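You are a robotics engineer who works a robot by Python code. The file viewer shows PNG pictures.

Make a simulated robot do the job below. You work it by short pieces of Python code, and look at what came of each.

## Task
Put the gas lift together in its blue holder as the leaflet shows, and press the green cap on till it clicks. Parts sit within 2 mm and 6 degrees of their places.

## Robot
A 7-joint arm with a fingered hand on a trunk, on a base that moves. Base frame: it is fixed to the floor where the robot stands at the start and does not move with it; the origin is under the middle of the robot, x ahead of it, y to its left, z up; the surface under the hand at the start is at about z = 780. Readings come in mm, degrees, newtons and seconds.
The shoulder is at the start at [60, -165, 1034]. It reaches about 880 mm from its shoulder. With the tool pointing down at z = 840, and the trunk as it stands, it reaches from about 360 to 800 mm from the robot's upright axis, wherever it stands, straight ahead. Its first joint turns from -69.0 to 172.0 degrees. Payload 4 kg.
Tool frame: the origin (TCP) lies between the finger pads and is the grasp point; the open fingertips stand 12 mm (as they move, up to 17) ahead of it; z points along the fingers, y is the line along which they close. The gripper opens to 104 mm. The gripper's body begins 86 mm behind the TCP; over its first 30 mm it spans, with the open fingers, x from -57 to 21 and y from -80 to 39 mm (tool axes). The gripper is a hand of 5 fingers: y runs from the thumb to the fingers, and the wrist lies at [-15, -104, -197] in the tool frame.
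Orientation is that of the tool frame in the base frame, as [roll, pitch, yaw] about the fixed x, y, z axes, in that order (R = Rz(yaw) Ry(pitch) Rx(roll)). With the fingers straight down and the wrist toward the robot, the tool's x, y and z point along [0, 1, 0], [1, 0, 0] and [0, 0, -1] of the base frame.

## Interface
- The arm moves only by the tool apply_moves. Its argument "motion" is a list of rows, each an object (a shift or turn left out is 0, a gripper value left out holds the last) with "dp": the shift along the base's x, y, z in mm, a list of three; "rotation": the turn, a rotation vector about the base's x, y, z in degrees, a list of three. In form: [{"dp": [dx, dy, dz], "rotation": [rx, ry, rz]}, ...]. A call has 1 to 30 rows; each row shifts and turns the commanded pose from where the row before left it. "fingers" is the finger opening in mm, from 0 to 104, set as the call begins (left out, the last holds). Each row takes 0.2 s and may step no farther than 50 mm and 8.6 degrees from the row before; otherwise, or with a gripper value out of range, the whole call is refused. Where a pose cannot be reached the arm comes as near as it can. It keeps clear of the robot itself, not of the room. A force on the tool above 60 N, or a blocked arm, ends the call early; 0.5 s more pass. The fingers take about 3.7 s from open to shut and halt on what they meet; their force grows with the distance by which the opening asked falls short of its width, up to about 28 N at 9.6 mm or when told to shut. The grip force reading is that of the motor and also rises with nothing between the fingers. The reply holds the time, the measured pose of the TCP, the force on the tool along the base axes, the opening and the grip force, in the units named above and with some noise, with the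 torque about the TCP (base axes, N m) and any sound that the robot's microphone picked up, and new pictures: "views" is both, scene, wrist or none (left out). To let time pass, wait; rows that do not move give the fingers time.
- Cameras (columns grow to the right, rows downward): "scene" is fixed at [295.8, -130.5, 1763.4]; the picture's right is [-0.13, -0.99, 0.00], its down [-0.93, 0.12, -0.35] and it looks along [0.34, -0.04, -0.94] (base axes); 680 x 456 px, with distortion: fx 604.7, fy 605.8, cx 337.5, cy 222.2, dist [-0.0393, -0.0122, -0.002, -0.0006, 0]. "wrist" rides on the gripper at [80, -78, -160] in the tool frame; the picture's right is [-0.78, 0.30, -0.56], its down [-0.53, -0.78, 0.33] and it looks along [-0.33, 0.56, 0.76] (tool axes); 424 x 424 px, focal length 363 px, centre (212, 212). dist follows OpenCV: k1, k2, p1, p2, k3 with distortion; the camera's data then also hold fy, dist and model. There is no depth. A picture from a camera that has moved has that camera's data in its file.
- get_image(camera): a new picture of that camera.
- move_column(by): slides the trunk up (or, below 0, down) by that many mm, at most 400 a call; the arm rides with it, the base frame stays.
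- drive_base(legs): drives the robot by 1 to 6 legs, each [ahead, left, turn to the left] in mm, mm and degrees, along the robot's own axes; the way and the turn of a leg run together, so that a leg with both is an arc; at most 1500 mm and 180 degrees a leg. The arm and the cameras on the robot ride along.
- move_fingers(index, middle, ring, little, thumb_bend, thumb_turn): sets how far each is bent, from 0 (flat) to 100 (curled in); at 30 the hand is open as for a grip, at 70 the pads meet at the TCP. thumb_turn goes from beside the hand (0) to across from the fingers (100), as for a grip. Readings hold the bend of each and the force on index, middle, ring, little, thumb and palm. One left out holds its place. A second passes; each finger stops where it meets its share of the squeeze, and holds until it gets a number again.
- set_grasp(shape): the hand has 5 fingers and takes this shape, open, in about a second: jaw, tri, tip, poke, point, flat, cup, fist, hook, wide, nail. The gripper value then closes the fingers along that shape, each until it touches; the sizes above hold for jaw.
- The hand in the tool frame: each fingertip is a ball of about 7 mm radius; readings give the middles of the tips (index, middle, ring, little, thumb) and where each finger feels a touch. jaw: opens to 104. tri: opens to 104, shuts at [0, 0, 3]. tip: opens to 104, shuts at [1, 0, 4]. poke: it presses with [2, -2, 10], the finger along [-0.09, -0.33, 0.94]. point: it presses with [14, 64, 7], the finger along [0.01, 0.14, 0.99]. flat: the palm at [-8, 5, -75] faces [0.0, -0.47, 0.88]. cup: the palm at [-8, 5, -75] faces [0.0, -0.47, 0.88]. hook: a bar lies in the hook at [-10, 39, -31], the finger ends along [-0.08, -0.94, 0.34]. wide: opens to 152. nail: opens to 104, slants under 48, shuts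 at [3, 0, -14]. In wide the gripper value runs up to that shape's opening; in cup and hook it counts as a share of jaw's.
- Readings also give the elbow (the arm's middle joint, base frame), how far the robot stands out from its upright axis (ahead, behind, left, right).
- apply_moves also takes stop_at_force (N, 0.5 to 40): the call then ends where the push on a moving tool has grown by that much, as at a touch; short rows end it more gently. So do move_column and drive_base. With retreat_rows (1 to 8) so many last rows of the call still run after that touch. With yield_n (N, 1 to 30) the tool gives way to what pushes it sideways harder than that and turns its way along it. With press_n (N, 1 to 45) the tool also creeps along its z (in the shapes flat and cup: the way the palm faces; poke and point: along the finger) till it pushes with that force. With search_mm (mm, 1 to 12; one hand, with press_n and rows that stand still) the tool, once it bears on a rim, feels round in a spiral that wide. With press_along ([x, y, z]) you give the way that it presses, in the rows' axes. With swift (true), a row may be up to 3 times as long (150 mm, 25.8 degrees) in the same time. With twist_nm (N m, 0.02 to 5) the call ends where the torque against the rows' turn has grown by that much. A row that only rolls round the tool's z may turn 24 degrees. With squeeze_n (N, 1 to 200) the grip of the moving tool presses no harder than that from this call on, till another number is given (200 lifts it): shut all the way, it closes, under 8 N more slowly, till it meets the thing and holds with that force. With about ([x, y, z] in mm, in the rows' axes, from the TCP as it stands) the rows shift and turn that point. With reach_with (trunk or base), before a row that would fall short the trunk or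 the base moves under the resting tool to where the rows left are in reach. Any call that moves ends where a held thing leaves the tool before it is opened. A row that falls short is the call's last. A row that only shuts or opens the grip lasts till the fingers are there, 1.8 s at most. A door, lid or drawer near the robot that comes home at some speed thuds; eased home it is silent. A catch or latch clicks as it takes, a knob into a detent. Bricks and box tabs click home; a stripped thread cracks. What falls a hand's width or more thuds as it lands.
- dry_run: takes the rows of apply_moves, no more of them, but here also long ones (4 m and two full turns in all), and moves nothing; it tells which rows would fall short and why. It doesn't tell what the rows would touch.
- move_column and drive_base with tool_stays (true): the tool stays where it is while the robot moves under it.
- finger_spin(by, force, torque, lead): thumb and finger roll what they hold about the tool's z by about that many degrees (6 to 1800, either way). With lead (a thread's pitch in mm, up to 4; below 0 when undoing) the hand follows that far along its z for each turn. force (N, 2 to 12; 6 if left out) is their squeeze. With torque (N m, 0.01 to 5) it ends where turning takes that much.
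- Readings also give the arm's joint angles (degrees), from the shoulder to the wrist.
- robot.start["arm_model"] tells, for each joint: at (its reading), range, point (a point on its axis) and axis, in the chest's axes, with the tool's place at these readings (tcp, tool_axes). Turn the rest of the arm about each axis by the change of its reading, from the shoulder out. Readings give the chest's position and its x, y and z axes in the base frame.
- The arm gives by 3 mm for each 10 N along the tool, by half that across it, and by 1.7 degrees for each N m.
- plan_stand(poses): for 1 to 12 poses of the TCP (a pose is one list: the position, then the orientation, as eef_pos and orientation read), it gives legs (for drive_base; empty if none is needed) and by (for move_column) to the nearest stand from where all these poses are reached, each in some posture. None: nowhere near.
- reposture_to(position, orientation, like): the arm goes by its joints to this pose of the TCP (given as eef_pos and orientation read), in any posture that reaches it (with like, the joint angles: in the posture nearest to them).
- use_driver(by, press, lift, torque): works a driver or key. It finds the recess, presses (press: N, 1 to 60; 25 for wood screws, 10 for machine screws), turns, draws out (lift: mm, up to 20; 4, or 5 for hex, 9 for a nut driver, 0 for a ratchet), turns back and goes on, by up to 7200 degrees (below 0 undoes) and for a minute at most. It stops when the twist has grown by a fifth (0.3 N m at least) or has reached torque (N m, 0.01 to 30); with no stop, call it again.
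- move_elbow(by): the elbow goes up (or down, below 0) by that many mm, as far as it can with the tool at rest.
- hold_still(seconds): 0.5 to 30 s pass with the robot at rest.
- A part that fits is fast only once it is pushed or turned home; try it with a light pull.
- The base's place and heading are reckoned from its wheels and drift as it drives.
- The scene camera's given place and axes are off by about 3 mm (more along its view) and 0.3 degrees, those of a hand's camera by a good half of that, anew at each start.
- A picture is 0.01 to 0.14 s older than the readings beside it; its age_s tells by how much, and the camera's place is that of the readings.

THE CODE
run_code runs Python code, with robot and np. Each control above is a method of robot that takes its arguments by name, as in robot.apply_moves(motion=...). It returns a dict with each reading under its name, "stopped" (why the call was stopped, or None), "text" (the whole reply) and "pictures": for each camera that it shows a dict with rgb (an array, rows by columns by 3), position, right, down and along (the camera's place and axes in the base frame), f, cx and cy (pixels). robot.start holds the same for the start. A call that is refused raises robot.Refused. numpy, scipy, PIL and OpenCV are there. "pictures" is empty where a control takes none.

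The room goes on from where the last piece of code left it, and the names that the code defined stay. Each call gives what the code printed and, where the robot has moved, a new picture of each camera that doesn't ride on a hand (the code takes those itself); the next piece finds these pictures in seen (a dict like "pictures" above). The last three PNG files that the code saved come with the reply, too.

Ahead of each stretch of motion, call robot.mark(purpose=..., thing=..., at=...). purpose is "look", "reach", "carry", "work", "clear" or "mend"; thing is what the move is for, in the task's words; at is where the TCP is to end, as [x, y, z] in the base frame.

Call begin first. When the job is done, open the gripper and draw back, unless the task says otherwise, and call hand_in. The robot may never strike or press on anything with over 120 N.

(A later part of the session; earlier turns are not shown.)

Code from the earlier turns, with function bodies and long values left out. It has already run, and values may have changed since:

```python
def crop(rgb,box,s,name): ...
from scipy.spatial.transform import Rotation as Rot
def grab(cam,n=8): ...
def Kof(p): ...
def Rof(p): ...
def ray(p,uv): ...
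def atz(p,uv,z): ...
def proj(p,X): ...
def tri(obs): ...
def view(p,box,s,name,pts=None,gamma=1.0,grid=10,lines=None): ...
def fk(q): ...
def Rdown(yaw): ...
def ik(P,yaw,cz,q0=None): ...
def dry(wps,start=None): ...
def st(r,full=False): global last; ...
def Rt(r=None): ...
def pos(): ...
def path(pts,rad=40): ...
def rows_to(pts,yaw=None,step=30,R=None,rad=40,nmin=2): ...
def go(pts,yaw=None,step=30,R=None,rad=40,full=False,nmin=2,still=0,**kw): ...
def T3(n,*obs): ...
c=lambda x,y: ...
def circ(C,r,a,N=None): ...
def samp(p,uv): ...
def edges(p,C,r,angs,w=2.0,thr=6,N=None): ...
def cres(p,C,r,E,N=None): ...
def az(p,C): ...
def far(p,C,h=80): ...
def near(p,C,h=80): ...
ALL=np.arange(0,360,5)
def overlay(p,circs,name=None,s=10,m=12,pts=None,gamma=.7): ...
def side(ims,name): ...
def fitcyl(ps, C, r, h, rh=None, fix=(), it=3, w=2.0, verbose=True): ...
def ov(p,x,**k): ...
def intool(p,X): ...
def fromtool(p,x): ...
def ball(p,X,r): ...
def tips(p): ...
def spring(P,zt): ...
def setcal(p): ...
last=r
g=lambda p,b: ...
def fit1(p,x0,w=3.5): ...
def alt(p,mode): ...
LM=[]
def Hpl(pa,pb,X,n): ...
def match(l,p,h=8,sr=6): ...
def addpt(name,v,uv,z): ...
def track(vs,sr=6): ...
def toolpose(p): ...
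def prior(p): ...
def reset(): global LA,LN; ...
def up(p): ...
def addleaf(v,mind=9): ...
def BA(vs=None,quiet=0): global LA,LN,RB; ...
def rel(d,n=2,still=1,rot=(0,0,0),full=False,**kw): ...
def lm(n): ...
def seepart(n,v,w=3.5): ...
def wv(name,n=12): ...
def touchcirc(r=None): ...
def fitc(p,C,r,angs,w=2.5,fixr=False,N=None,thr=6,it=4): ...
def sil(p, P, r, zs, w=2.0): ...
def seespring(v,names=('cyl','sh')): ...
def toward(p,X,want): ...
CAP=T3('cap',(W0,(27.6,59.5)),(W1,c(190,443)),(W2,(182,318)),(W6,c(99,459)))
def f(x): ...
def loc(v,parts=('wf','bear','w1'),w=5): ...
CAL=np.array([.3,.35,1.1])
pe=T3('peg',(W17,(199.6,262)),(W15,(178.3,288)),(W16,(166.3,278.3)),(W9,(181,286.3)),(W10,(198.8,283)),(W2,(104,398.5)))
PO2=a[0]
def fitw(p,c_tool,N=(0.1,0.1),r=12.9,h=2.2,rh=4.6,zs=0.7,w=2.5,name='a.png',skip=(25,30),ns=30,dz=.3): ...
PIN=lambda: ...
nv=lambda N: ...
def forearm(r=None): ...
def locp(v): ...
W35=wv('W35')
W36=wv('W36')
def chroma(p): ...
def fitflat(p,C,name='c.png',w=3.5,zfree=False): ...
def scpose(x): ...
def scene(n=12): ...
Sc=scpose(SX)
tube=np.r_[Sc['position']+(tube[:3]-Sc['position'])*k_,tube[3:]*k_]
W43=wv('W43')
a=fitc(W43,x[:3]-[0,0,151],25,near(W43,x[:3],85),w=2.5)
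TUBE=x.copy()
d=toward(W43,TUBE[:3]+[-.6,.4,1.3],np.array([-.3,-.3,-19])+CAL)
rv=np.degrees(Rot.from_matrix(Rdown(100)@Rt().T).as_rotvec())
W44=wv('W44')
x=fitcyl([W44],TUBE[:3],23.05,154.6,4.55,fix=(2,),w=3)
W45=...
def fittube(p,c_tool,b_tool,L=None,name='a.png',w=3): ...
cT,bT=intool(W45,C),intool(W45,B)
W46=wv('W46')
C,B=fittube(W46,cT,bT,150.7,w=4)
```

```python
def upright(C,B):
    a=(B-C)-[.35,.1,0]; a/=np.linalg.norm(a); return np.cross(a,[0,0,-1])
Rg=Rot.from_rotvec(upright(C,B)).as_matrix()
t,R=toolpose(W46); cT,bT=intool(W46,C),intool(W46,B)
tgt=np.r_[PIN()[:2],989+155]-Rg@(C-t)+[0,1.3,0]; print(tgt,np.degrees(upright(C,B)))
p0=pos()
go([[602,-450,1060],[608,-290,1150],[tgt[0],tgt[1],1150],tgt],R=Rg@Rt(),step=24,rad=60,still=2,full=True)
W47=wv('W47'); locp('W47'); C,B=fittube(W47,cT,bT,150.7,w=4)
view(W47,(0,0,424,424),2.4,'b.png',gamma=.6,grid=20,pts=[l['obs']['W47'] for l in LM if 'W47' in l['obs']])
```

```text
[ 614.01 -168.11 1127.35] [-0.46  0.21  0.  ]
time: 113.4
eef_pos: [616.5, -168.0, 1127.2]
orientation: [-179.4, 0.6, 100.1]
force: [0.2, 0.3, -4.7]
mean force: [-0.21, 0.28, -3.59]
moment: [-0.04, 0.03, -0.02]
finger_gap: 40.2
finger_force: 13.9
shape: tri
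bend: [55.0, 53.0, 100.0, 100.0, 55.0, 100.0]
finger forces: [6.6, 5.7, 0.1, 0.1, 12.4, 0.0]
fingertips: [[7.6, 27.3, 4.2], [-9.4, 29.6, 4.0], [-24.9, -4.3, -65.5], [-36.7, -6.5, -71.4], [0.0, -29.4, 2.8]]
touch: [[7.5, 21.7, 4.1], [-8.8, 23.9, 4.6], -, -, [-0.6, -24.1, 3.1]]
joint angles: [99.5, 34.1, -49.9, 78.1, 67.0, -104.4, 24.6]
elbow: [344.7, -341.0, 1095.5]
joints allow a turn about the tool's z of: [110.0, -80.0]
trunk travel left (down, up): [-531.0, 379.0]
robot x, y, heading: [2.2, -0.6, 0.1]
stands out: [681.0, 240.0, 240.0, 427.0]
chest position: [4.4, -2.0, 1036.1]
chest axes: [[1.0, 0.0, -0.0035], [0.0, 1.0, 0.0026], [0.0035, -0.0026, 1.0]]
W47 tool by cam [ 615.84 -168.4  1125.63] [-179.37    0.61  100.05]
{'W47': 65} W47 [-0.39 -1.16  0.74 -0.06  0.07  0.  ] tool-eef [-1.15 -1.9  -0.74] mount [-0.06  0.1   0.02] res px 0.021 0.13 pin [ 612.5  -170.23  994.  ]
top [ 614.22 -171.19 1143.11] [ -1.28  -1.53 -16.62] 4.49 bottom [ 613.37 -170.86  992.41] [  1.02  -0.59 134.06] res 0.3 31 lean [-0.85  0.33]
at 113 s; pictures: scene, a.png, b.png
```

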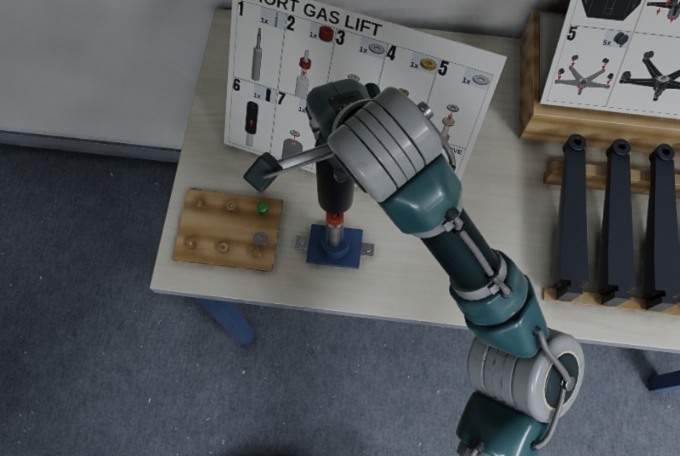

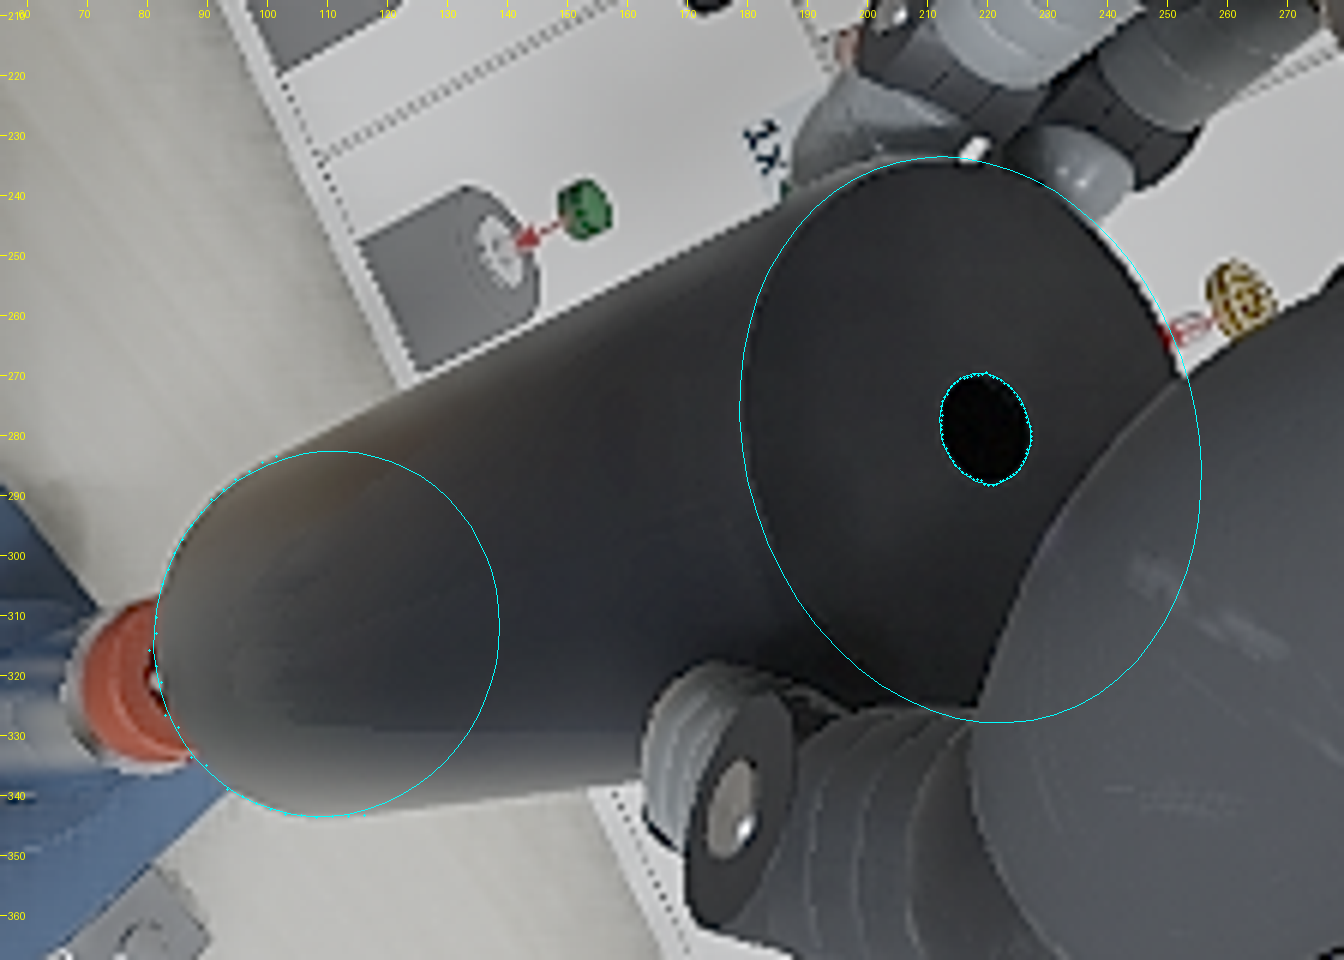

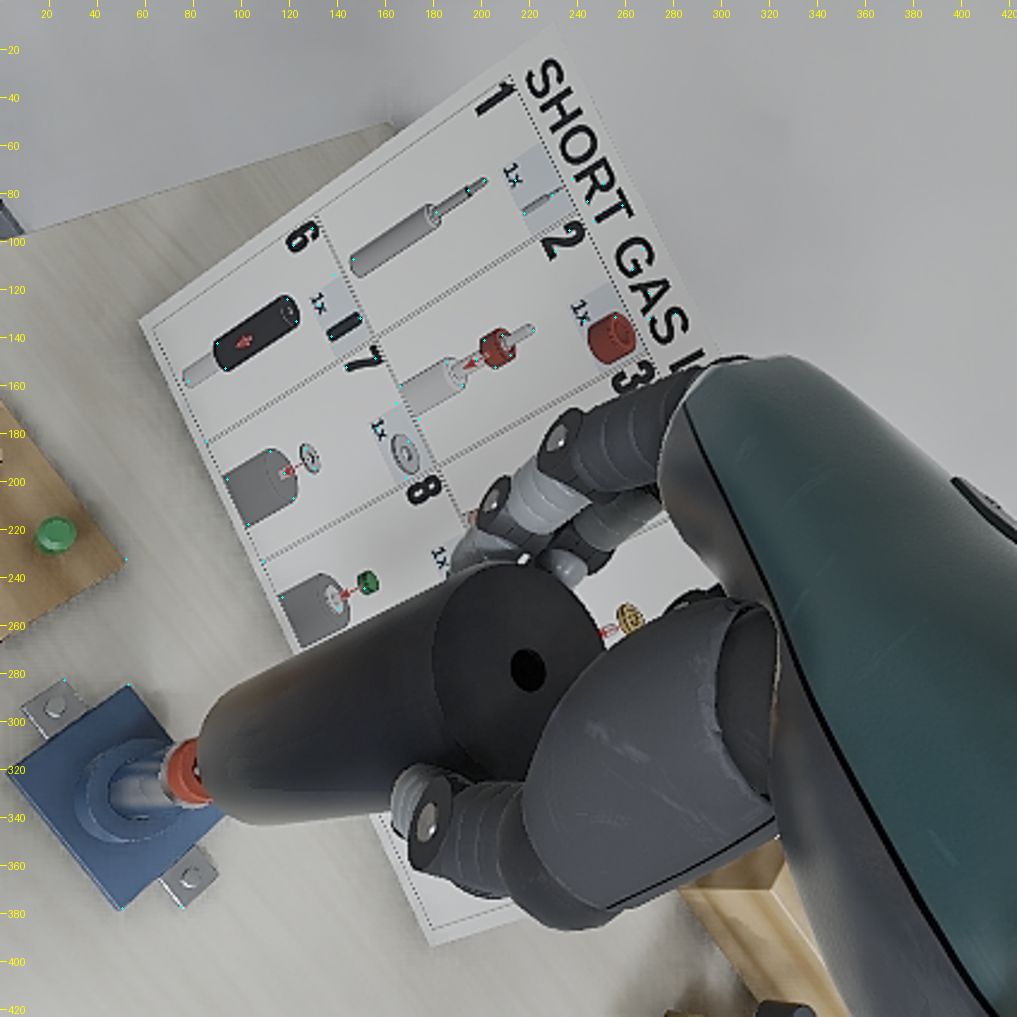

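```python
st(robot.apply_moves(motion=[{'dp':[-.6,.7,-3]}]+[{'dp':[-.25,0,-16],'rotation':[0,-.1,0]}]*4,stop_at_force=2.5))
W48=wv('W48'); locp('W48'); C,B=fittube(W48,cT,bT,150.7,w=4)
AX=(lm('cyl')['X'][:2]+lm('sh')['X'][:2])/2
eb=AX-(B[:2]-[.35,.1]); et=PIN()[:2]-C[:2]; print(eb,et)
if last['stopped'] is None and np.linalg.norm(eb)<2.2:
    D=C[2]-1003-3; de=et-eb; rv=np.degrees(np.array([-de[1],de[0],0])/151)
    st(robot.apply_moves(motion=[{'dp':[eb[0],eb[1],-3]}]+[{'dp':[de[0]*.22,de[1]*.22,-D/4],'rotation':list(rv/4)}]*4,stop_at_force=2.5))
    W49=wv('W49'); locp('W49'); C,B=fittube(W49,cT,bT,150.7,w=4); print(AX-(B[:2]-[.35,.1]),PIN()[:2]-C[:2])
```

```text
t 116.7 pos [613.8, -166.6, 1059.7] ori [-179.7, 0.6, 100.0] F [-0.2, -0.3, -4.3] gap 40.4 ff [7.8, 6.0, 0.0, 0.1, 13.1, 0.1] stop None
   > touch: [[6.9, 21.5, 3.7], [-7.5, 24.4, 3.7], -, -, [-0.1, -23.8, 3.3]]
   > joints allow a turn about the tool's z of: [120.0, -90.0]
W48 tool by cam [ 614.64 -168.97 1060.04] [-179.91    0.81  100.07]
{'W48': 67} W48 [-0.82  0.53 -0.16 -0.07 -0.04  0.04] tool-eef [-0.31 -1.87  0.01] mount [-0.07  0.08  0.02] res px 0.021 0.13 pin [ 612.49 -170.27  993.94]
top [ 611.77 -169.31 1076.35] [ -0.75  -1.89 -16.62] 4.53 bottom [ 612.38 -167.73  925.65] [  2.74  -0.56 134.04] res 0.3 33 lean [0.61 1.58]
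[ 0.41 -2.38] [ 0.72 -0.96]
at 117 s; pictures: scene, a.png
```

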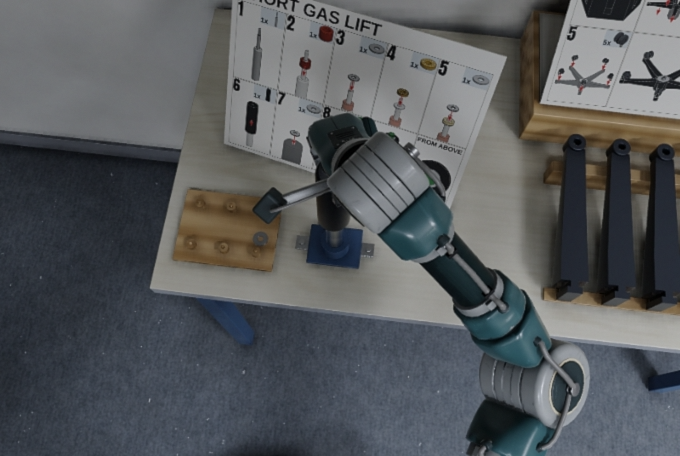

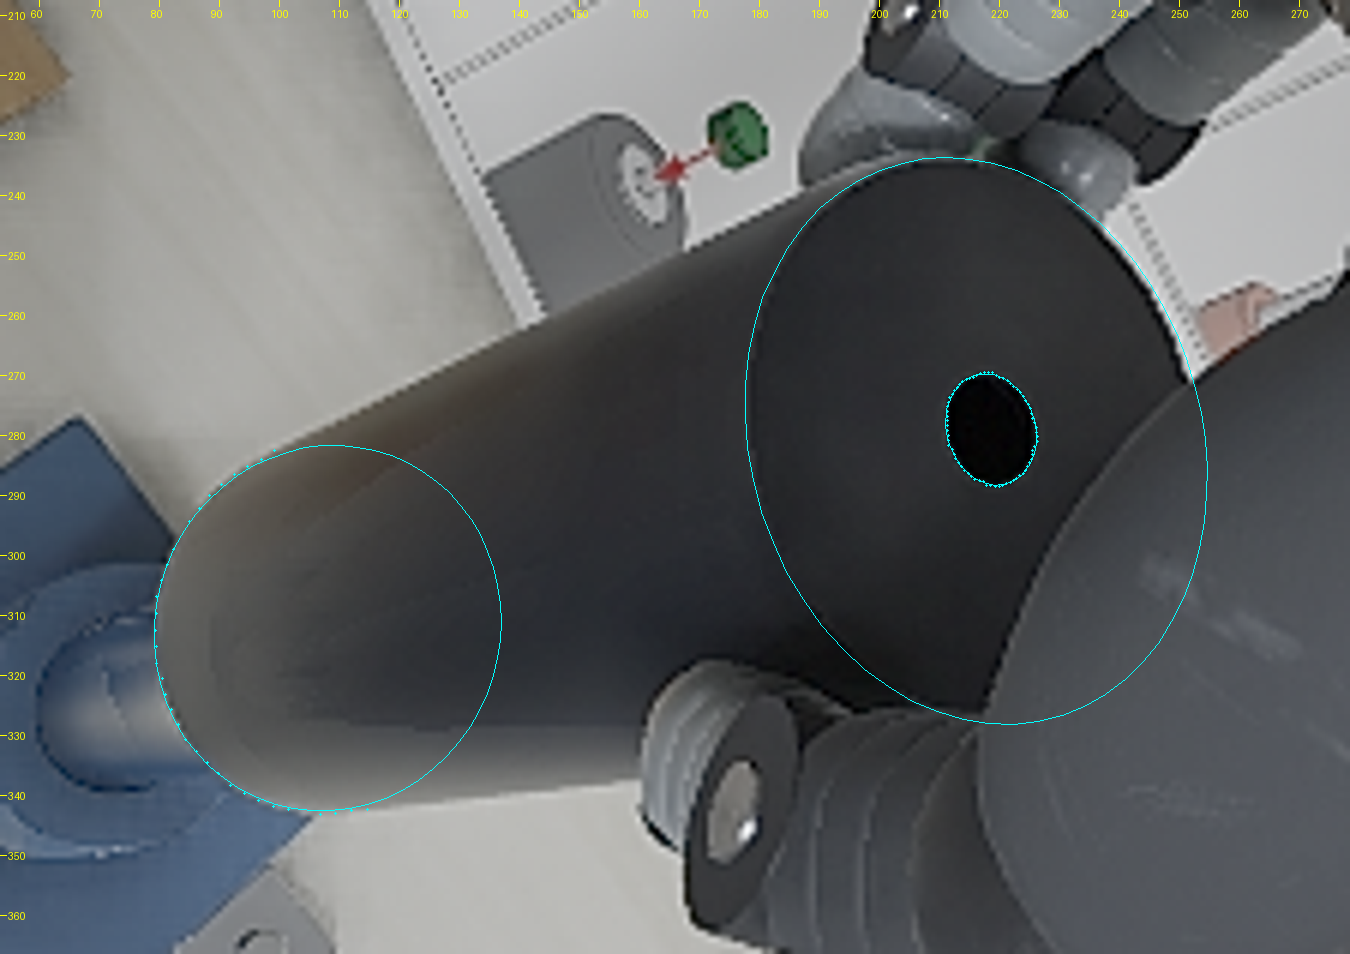

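```python
st(robot.apply_moves(motion=[{'dp':[.6,-1.1,-3],'rotation':[-.45,0,0]}]+[{'dp':[0,0,-17.5]}]*4+[{'dp':[0,0,0]}],stop_at_force=2.5))
W49=wv('W49'); locp('W49'); C,B=fittube(W49,cT,bT,150.7,w=4); print(AX-(B[:2]-[.35,.1]),PIN()[:2]-C[:2])
```

```text
t 120.1 pos [613.9, -167.9, 985.5] ori [-179.7, 1.2, 100.0] F [-0.7, -0.2, -3.8] gap 40.5 ff [7.2, 5.6, 0.0, 0.0, 13.2, 0.0] stop None
   > touch: [[5.8, 22.8, 4.1], [-6.9, 23.3, 4.1], -, -, [0.2, -23.8, 3.4]]
   > joints allow a turn about the tool's z of: [130.0, -110.0]
W49 tool by cam [ 613.34 -169.02  985.16] [-179.8     1.27   99.97]
{'W49': 60} W49 [ 0.28 -0.17  0.57  0.    0.03 -0.03] tool-eef [-0.21 -1.38  0.31] mount [-0.07  0.08  0.02] res px 0.02 0.13 pin [ 612.48 -170.26  993.93]
top [ 611.96 -170.29 1002.45] [ -1.07  -1.94 -16.62] 4.49 bottom [ 611.34 -168.54  851.75] [  4.21  -1.75 134.  ] res 0.2 28 lean [-0.62  1.75]
[ 1.44 -1.57] [0.52 0.03]
at 120 s; pictures: scene, a.png
```

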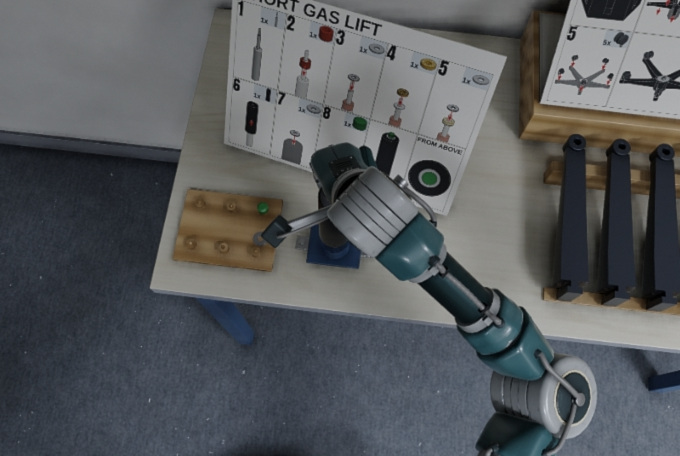

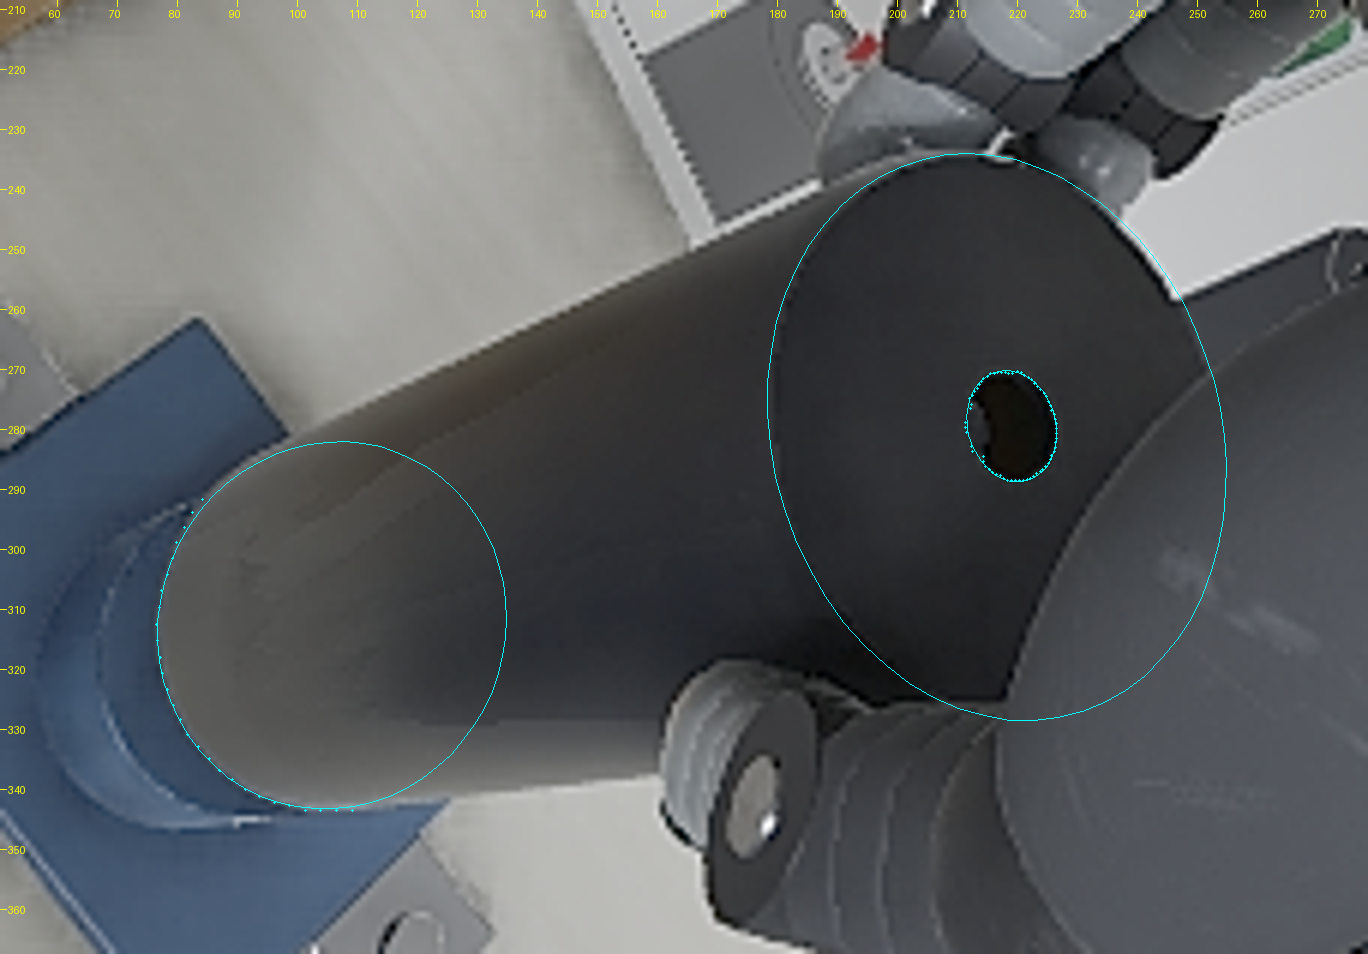

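```python
st(robot.apply_moves(motion=[{'dp':[.4,0,-2.5]}]+[{'dp':[0,0,-2.5]}]*5+[{'dp':[0,0,-1.5]}]*5,stop_at_force=3))
W50=wv('W50'); locp('W50'); print(fromtool(W50,cT))
view(W50,(60,210,280,370),6,'a.png',gamma=.55,pts=proj(W50,circ(PIN(),2.5,ALL[::3])))
```

```text
t 122.5 pos [613.0, -166.5, 971.5] ori [-179.6, 1.2, 100.0] F [-0.7, 0.6, -2.3] gap 40.5 ff [7.8, 4.7, 0.1, 0.0, 13.1, 0.0] stop stopped in row 10: the force on the tool changed by as much as was asked; the commanded pose now lies on the row's line, as far along as the tool got
   > touch: [[6.5, 22.1, 3.6], [-8.8, 22.9, 4.2], -, -, [1.4, -24.8, 2.9]]
   > joints allow a turn about the tool's z of: [140.0, -110.0]
   > stopped in row 10: the force on the tool changed by as much as was asked; the commanded pose now lies on the row's line, as far along as the tool got
W50 tool by cam [ 614.21 -168.98  970.38] [-179.78    1.17   99.95]
{'W50': 56} W50 [-0.28  0.04  0.29 -0.06  0.05 -0.12] tool-eef [ 0.88 -2.76 -0.72] mount [-0.08  0.08  0.02] res px 0.02 0.13 pin [ 612.48 -170.26  993.94]
[ 612.3  -169.98  987.43]
at 123 s; pictures: scene, a.png
```

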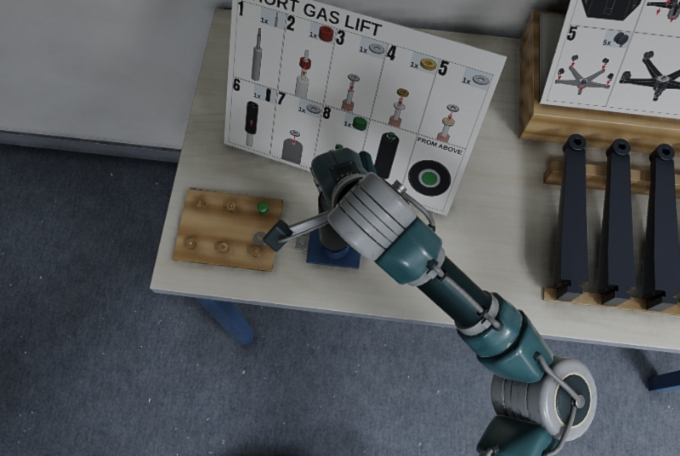

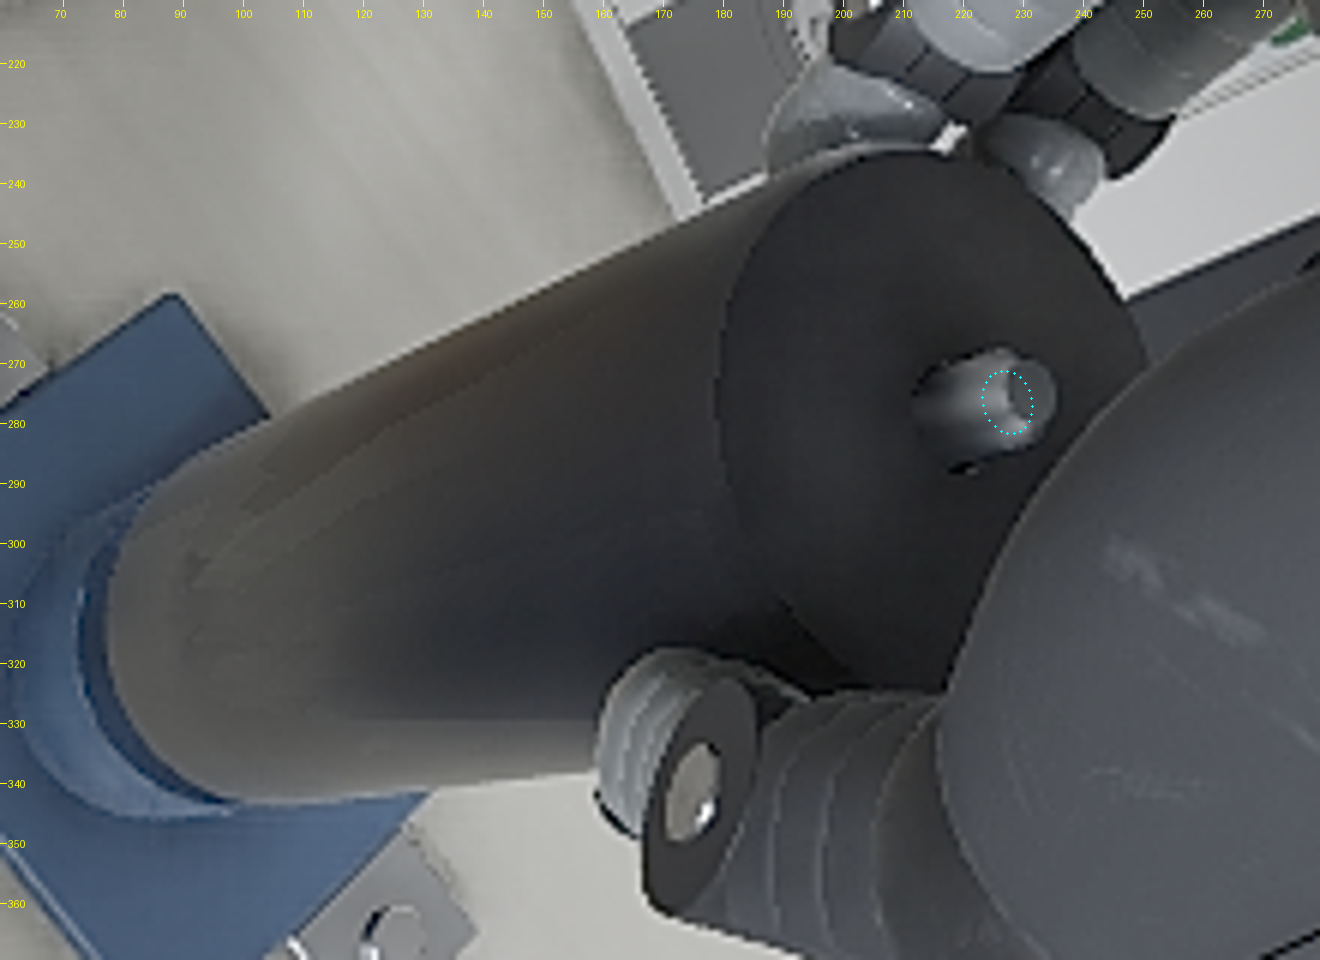

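```python
robot.mark(purpose='clear',thing='black tube',at=[613,-168,1022])
st(robot.apply_moves(motion=[{'dp':[0,0,0]}],fingers=62))
rv=np.degrees(Rot.from_matrix(Rdown(100)@Rt().T).as_rotvec())
rel([0,0,52],n=4,still=1,rot=rv)
W51=wv('W51'); locp('W51')
C0=np.r_[PIN()[:2],984]
a=fitc(W51,C0,23.1,ALL,w=3); print(a[0],a[1],a[3])
b=fitc(W51,C0-[0,0,150.7],23.8,near(W51,C0,85),w=3,fixr=True); print(b[0],b[3])
view(W51,(30,220,260,380),6,'a.png',gamma=.55,pts=np.vstack([proj(W51,circ(PIN(),2.5,ALL[::3])),proj(W51,circ(C0,23.1,ALL)),proj(W51,circ(C0-[0,0,150.7],23.8,ALL))]))
Sd=scene(); view(Sd,(165,180,300,285),8,'b.png',gamma=.7); print(atz(Sd,(260,238.3),789.3), atz(W36,c(743,1000),789.3))
```

```text
t 124.1 pos [615.1, -168.6, 972.1] ori [-179.8, 1.2, 100.0] F [-0.2, 0.6, 0.2] gap 63.4 ff [0.0, 0.1, 0.0, 0.1, 0.1, 0.0] stop None
   > mean force: [-0.31, 0.04, -0.15]
   > joints allow a turn about the tool's z of: [140.0, -110.0]
t 125.3 pos [614.2, -168.7, 1022.5] ori [179.9, -0.1, 100.0] F [-0.6, -0.2, -0.1] gap 63.4 ff [0.0, 0.1, 0.0, 0.0, 0.0, 0.0] stop None
   > joints allow a turn about the tool's z of: [130.0, -100.0]
W51 tool by cam [ 615.16 -168.4  1022.08] [179.98   0.04 100.05]
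{'W51': 75} W51 [-0.72 -1.18  0.2   0.    0.07  0.09] tool-eef [ 0.32 -1.01 -0.12] mount [-0.08  0.09  0.01] res px 0.02 0.13 pin [ 612.5  -170.23  993.93]
[ 612.09 -170.19  984.  ] 23.352514801714882 0.10290306880599137
[ 611.22 -169.08  833.3 ] 0.26020178291790325
[638.18 -45.53 789.3 ] [637.8  -42.33 789.3 ]
at 125 s; pictures: scene, a.png, b.png
```

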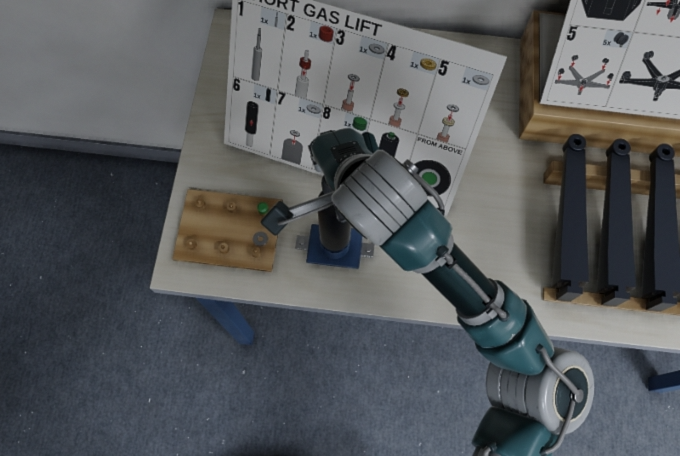

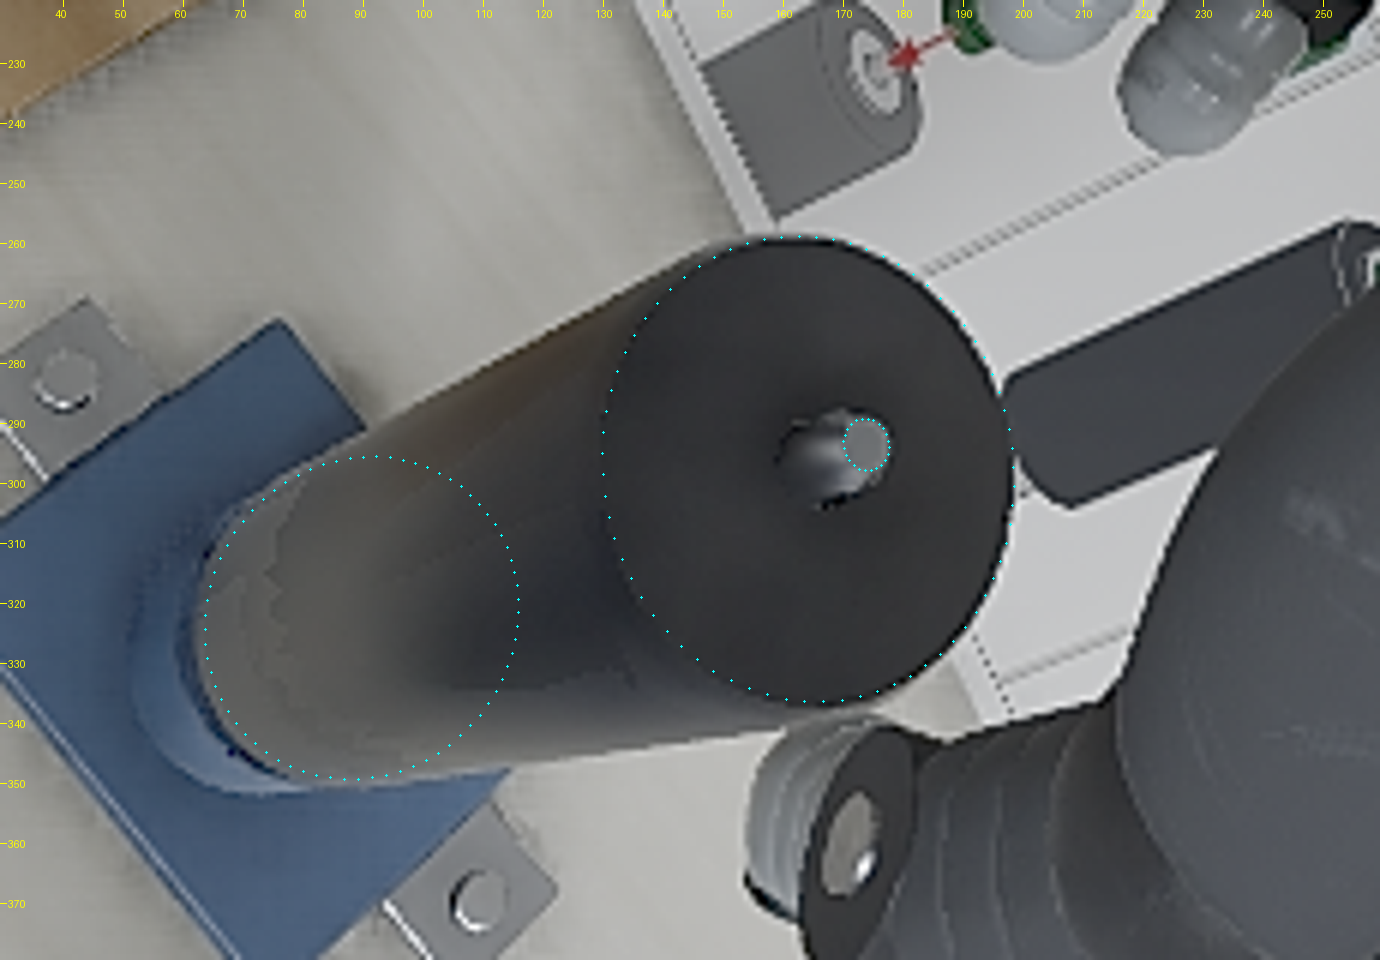

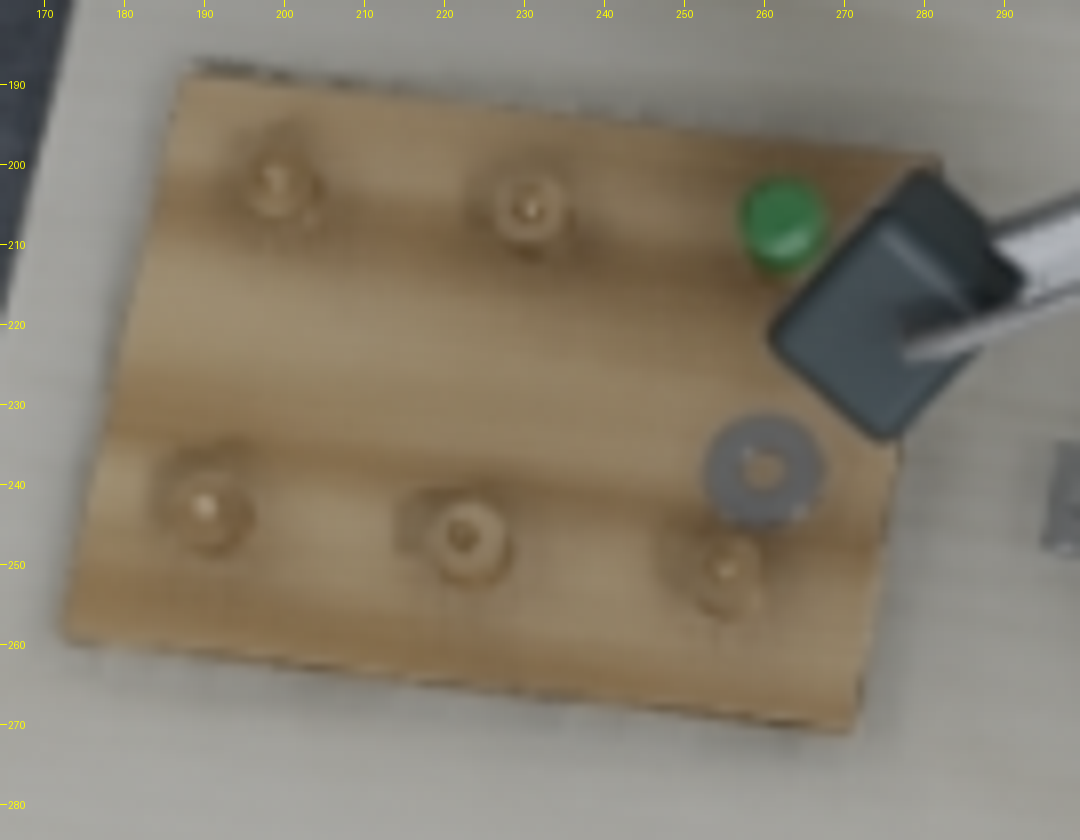

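```python
W3X=np.array([638.1,-45.0,789.3])
for yaw in (15,8):
    R=Rdown(yaw); t=W3X-R@(np.array([2,-.9,-9.3])+CAL)
    print(yaw,t,{n:((np.array(X)-t)@R).round(0).tolist() for n,X in [('post',pe),('B',[628,17,801.5]),('cap',CAP),('tube',[612.4,-170.2,900])]})
    print(dry([(630,-60,1010,70),(t[0],t[1],900,30),(t[0],t[1],830,yaw),(t[0],t[1],778,yaw),(t[0],t[1],860,yaw),(630,-60,1010,60),(613,-170,1020,100)],start=[*pos(),100]))
    print(ik(t,yaw,1034,q0=last['joint angles']))
```

```text
15 [636.02 -46.13 781.1 ] {'post': [-18.0, -15.0, -20.0], 'B': [9.0, -63.0, -20.0], 'cap': [48.0, 21.0, -27.0], 'tube': [-55.0, 114.0, -119.0]}
every row is in reach
fingertips at the last pose, as now bent (base frame): [[649.0, -154.0, 1016.0], [652.0, -172.0, 1016.0], [611.0, -195.0, 1075.0], [611.0, -206.0, 1082.0], [574.0, -176.0, 1017.0]]
(array([  94.79,    7.34, -109.68,   64.5 ,   75.03,  -99.39,  131.03]), np.float64(0.0031371963158902897), np.float64(15.610822618652008))
8 [635.9  -45.86 781.1 ] {'post': [-20.0, -12.0, -20.0], 'B': [1.0, -63.0, -20.0], 'cap': [50.0, 15.0, -27.0], 'tube': [-41.0, 120.0, -119.0]}
every row is in reach
fingertips at the last pose, as now bent (base frame): [[649.0, -154.0, 1016.0], [652.0, -172.0, 1016.0], [611.0, -195.0, 1075.0], [611.0, -206.0, 1082.0], [574.0, -176.0, 1017.0]]
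(array([  95.47,    4.68, -112.27,   59.71,   80.14, -100.47,  134.92]), np.float64(0.010286520224962535), np.float64(14.534736752718274))
at 125 s; pictures: scene
```

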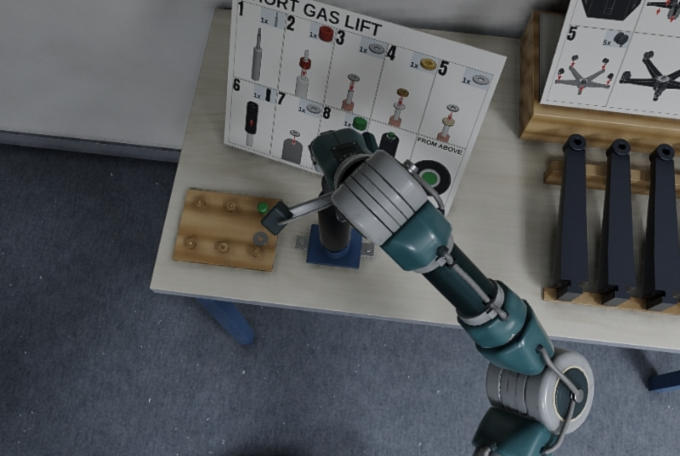

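```python
def onx(p,uv,xx):
    o,v=ray(p,uv); t,R=toolpose(p); o=(o-t)@R; v=v@R; return o+v*(xx-o[0])/v[0]-CAL
for xx in (9,11,13): print(xx,[onx(W35,uv,xx).round(1).tolist() for uv in [(173,367.5),(167,389),(162,378),(180,348)]])
for xx in (-5,-7,-9): print(xx,onx(W35,(200,399.5),xx))
for yaw in (18,21,24):
    R=Rdown(yaw); t=W3X-R@(np.array([2,-.9,-9.3])+CAL)
    print(yaw,{n:((np.array(X)-t)@R-CAL).round(1).tolist() for n,X in [('post',PO2),('B',[628,17.1,798])]})
```

```text
9 [[8.7, -48.8, -21.9], [8.7, -57.0, -23.1], [8.7, -53.0, -15.5], [8.7, -40.9, -22.1]]
11 [[10.7, -49.6, -25.9], [10.7, -57.6, -27.1], [10.7, -53.7, -19.7], [10.7, -41.9, -26.1]]
13 [[12.7, -50.4, -29.9], [12.7, -58.2, -31.1], [12.7, -54.4, -24.0], [12.7, -42.9, -30.1]]
-5 [ -5.3  -55.97 -25.81]
-7 [ -7.3  -55.48 -22.55]
-9 [ -9.3  -54.99 -19.29]
18 {'post': [-17.3, -16.1, -18.0], 'B': [11.6, -63.1, -18.0]}
21 {'post': [-16.4, -17.1, -18.0], 'B': [14.8, -62.5, -18.0]}
24 {'post': [-15.6, -18.0, -18.0], 'B': [18.0, -61.7, -18.0]}
at 125 s; pictures: none, as the robot has not moved
```

```python
robot.mark(purpose='reach',thing='third washer',at=[636,-46,781])
st(robot.set_grasp(shape='nail'))
YW=22.5; t=W3X-Rdown(YW)@(np.array([2,-.9,-9.3])+CAL); t[2]=812
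go([[632,-55,1022],[t[0],t[1]+6,900],t],yaw=YW,step=28,rad=45,fingers=36,still=2,full=True)
forearm()
W52=wv('W52')
pts=np.vstack([proj(W52,circ(W3X,12.9,ALL)),proj(W52,circ(PO2,8,ALL[::2])),proj(W52,circ([628,17.1,798],8,ALL[::2])),proj(W52,circ(CAP,8,ALL[::2]))])
view(W52,(0,0,424,424),2.4,'a.png',gamma=.7,grid=20,pts=pts)
view(W52,(70,200,270,360),6,'b.png',gamma=.7,pts=pts)
```

```text
t 126.2 pos [614.0, -168.6, 1022.4] ori [179.9, -0.1, 100.0] F [0.0, 0.5, -0.7] gap 91.8 ff [0.0, 0.0, 0.1, 0.0, 0.0, 0.1] stop None
time: 130.2
eef_pos: [636.0, -45.2, 811.9]
orientation: [-179.6, 0.0, 22.3]
force: [0.3, 0.5, 0.2]
mean force: [-0.31, -0.37, 0.24]
moment: [0.01, -0.02, -0.05]
finger_gap: 36.7
finger_force: 0.0
shape: nail
bend: [67.0, 93.0, 95.0, 96.0, 46.0, 100.0]
finger forces: [0.0, 0.1, 0.0, 0.0, 0.0, 0.0]
fingertips: [[1.6, 25.8, -15.0], [-9.6, -3.8, -46.7], [-26.0, -6.4, -55.5], [-36.2, -7.2, -62.5], [2.5, -26.3, -14.7]]
joint angles: [89.6, 12.0, -93.5, 70.6, 60.3, -107.6, 122.4]
elbow: [397.5, -216.3, 1030.6]
joints allow a turn about the tool's z of: [50.0, -200.0]
trunk travel left (down, up): [-533.0, 377.0]
robot x, y, heading: [2.2, -0.6, 0.1]
stands out: [673.0, 240.0, 240.0, 286.0]
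chest position: [3.5, -0.7, 1035.0]
chest axes: [[1.0, 0.0, -0.0034], [0.0, 1.0, 0.0013], [0.0034, -0.0013, 1.0]]
wrist [ 583.18   44.06 1009.62] elbow [ 397.5 -216.3 1030.6] axis distance 151.0
W52 tool by cam [636.49 -44.3  812.14] [-179.64    0.16   22.25]
at 130 s; pictures: scene, a.png, b.png
```

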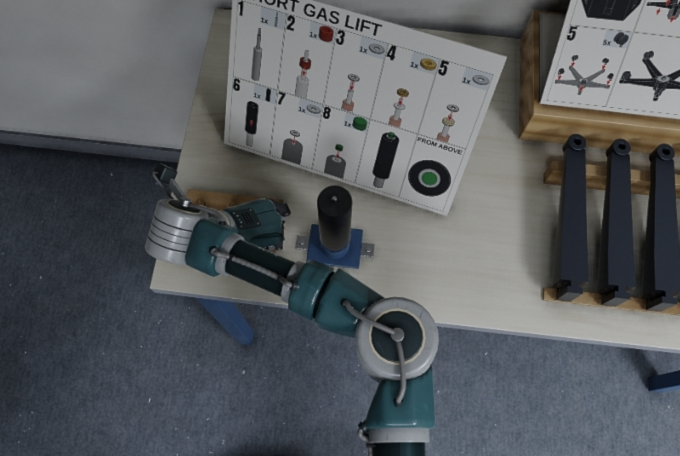

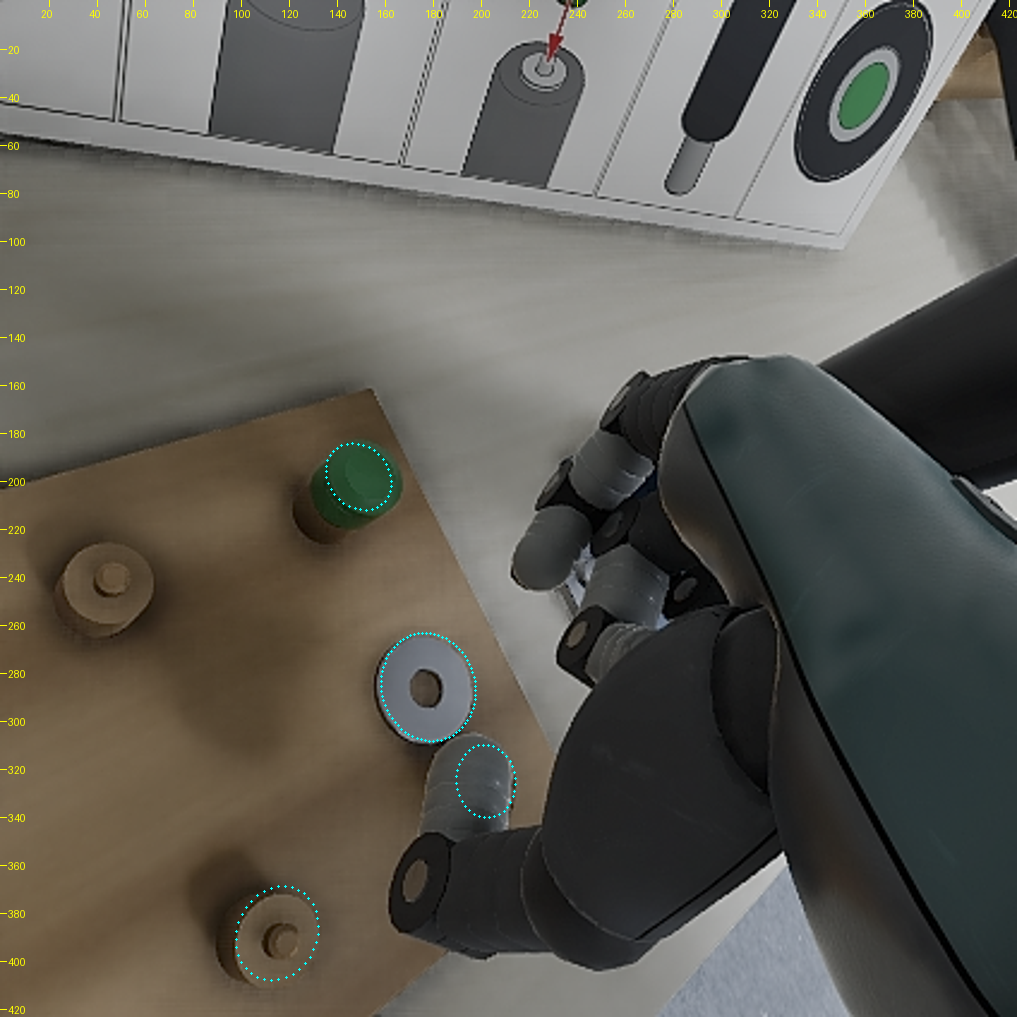

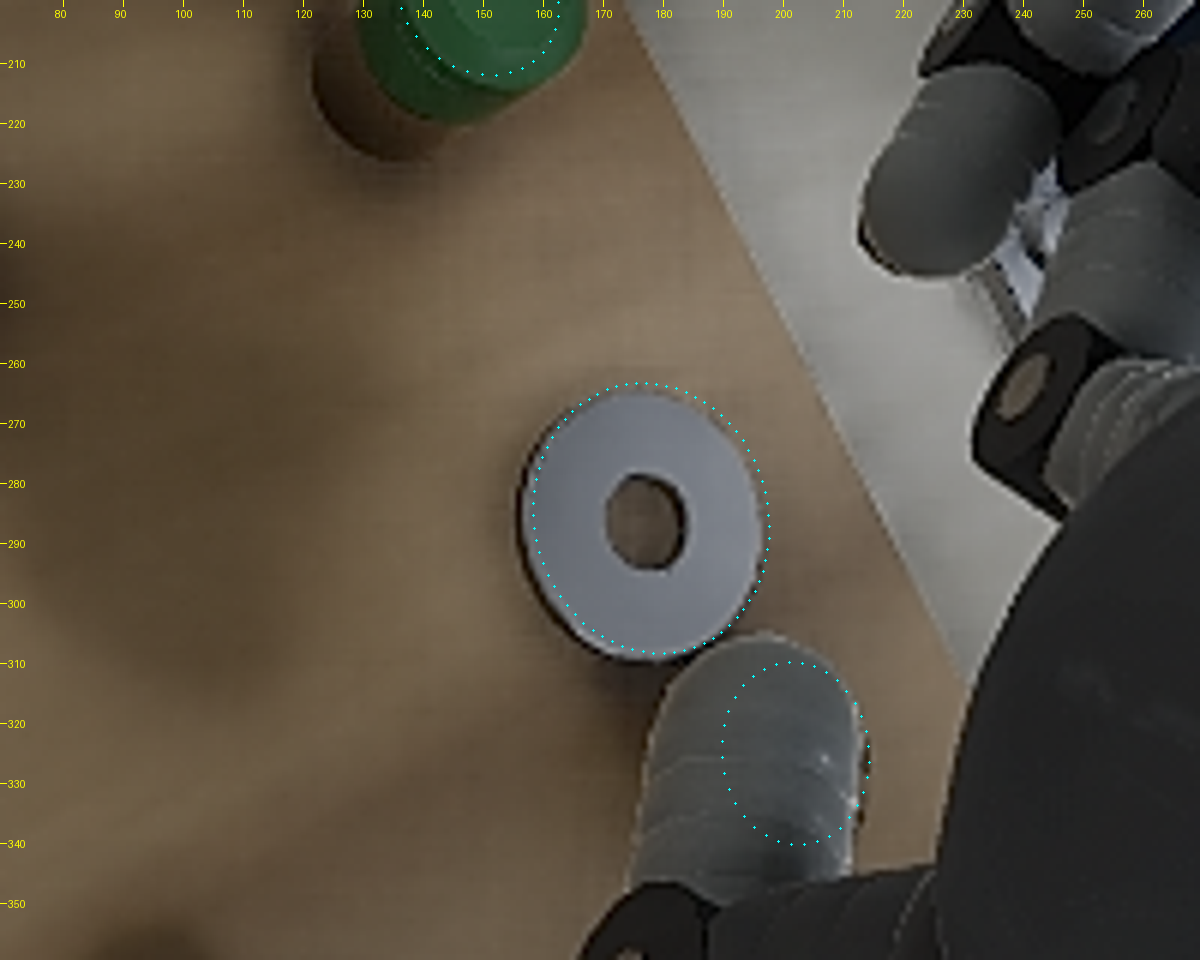

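```python
x=fitflat(W52,W3X,None); X=atz(W52,(177.2,286.4),789.3); print(X)
d=toward(W52,X,np.array([1.8,-.9,-5.5])+CAL); print(d)
rows=[{'dp':[d[0]*a,d[1]*a,d[2]*b]} for a,b in [(.4,.2),(.4,.3),(.2,.3),(0,.2)]]+[{'dp':[0,0,-1.5]}]*5
st(robot.apply_moves(motion=rows,stop_at_force=2),True)
W53=wv('W53'); x=fitflat(W53,X,'c.png')
view(W53,(130,200,280,410),5,'a.png',gamma=.6)
```

```text
washer [637.94 -44.5  789.3   12.64] true in tool [ 1.03  0.52 21.73] res 0.2 [[178.35 286.21]]
[638.35 -43.84 789.3 ]
[  0.1   -0.82 -27.24]
time: 132.8
eef_pos: [635.8, -44.7, 782.1]
orientation: [-179.7, -0.1, 22.4]
force: [0.1, -0.2, 1.4]
moment: [0.0, -0.02, 0.04]
finger_gap: 36.2
finger_force: 0.1
shape: nail
bend: [67.0, 93.0, 95.0, 96.0, 46.0, 100.0]
finger forces: [1.9, 0.0, 0.0, 0.0, 0.0, 0.1]
fingertips: [[1.6, 25.8, -15.0], [-9.6, -3.8, -46.7], [-26.0, -6.4, -55.5], [-36.2, -7.2, -62.5], [1.6, -26.3, -14.4]]
touch: [[5.0, 21.7, -5.9], -, -, -, -]
joint angles: [86.6, 11.8, -94.2, 70.0, 58.2, -105.6, 123.4]
elbow: [397.0, -217.6, 1014.5]
joints allow a turn about the tool's z of: [50.0, -200.0]
trunk travel left (down, up): [-530.0, 380.0]
robot x, y, heading: [2.2, -0.6, 0.1]
stands out: [673.0, 240.0, 240.0, 286.0]
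chest position: [3.2, -0.8, 1035.0]
chest axes: [[1.0, -0.0001, -0.0031], [0.0001, 1.0, 0.0014], [0.0031, -0.0014, 1.0]]
stopped in row 9: the force on the tool changed by as much as was asked; the commanded pose now lies on the row's line, as far along as the tool got
W53 tool by cam [635.56 -46.39 781.55] [-179.72    0.08   22.29]
washer [637.36 -45.78 789.3   12.59] true in tool [ 1.58 -0.27 -8.86] res 0.29 [[206.   276.52]]
at 133 s; pictures: scene, c.png, a.png
```

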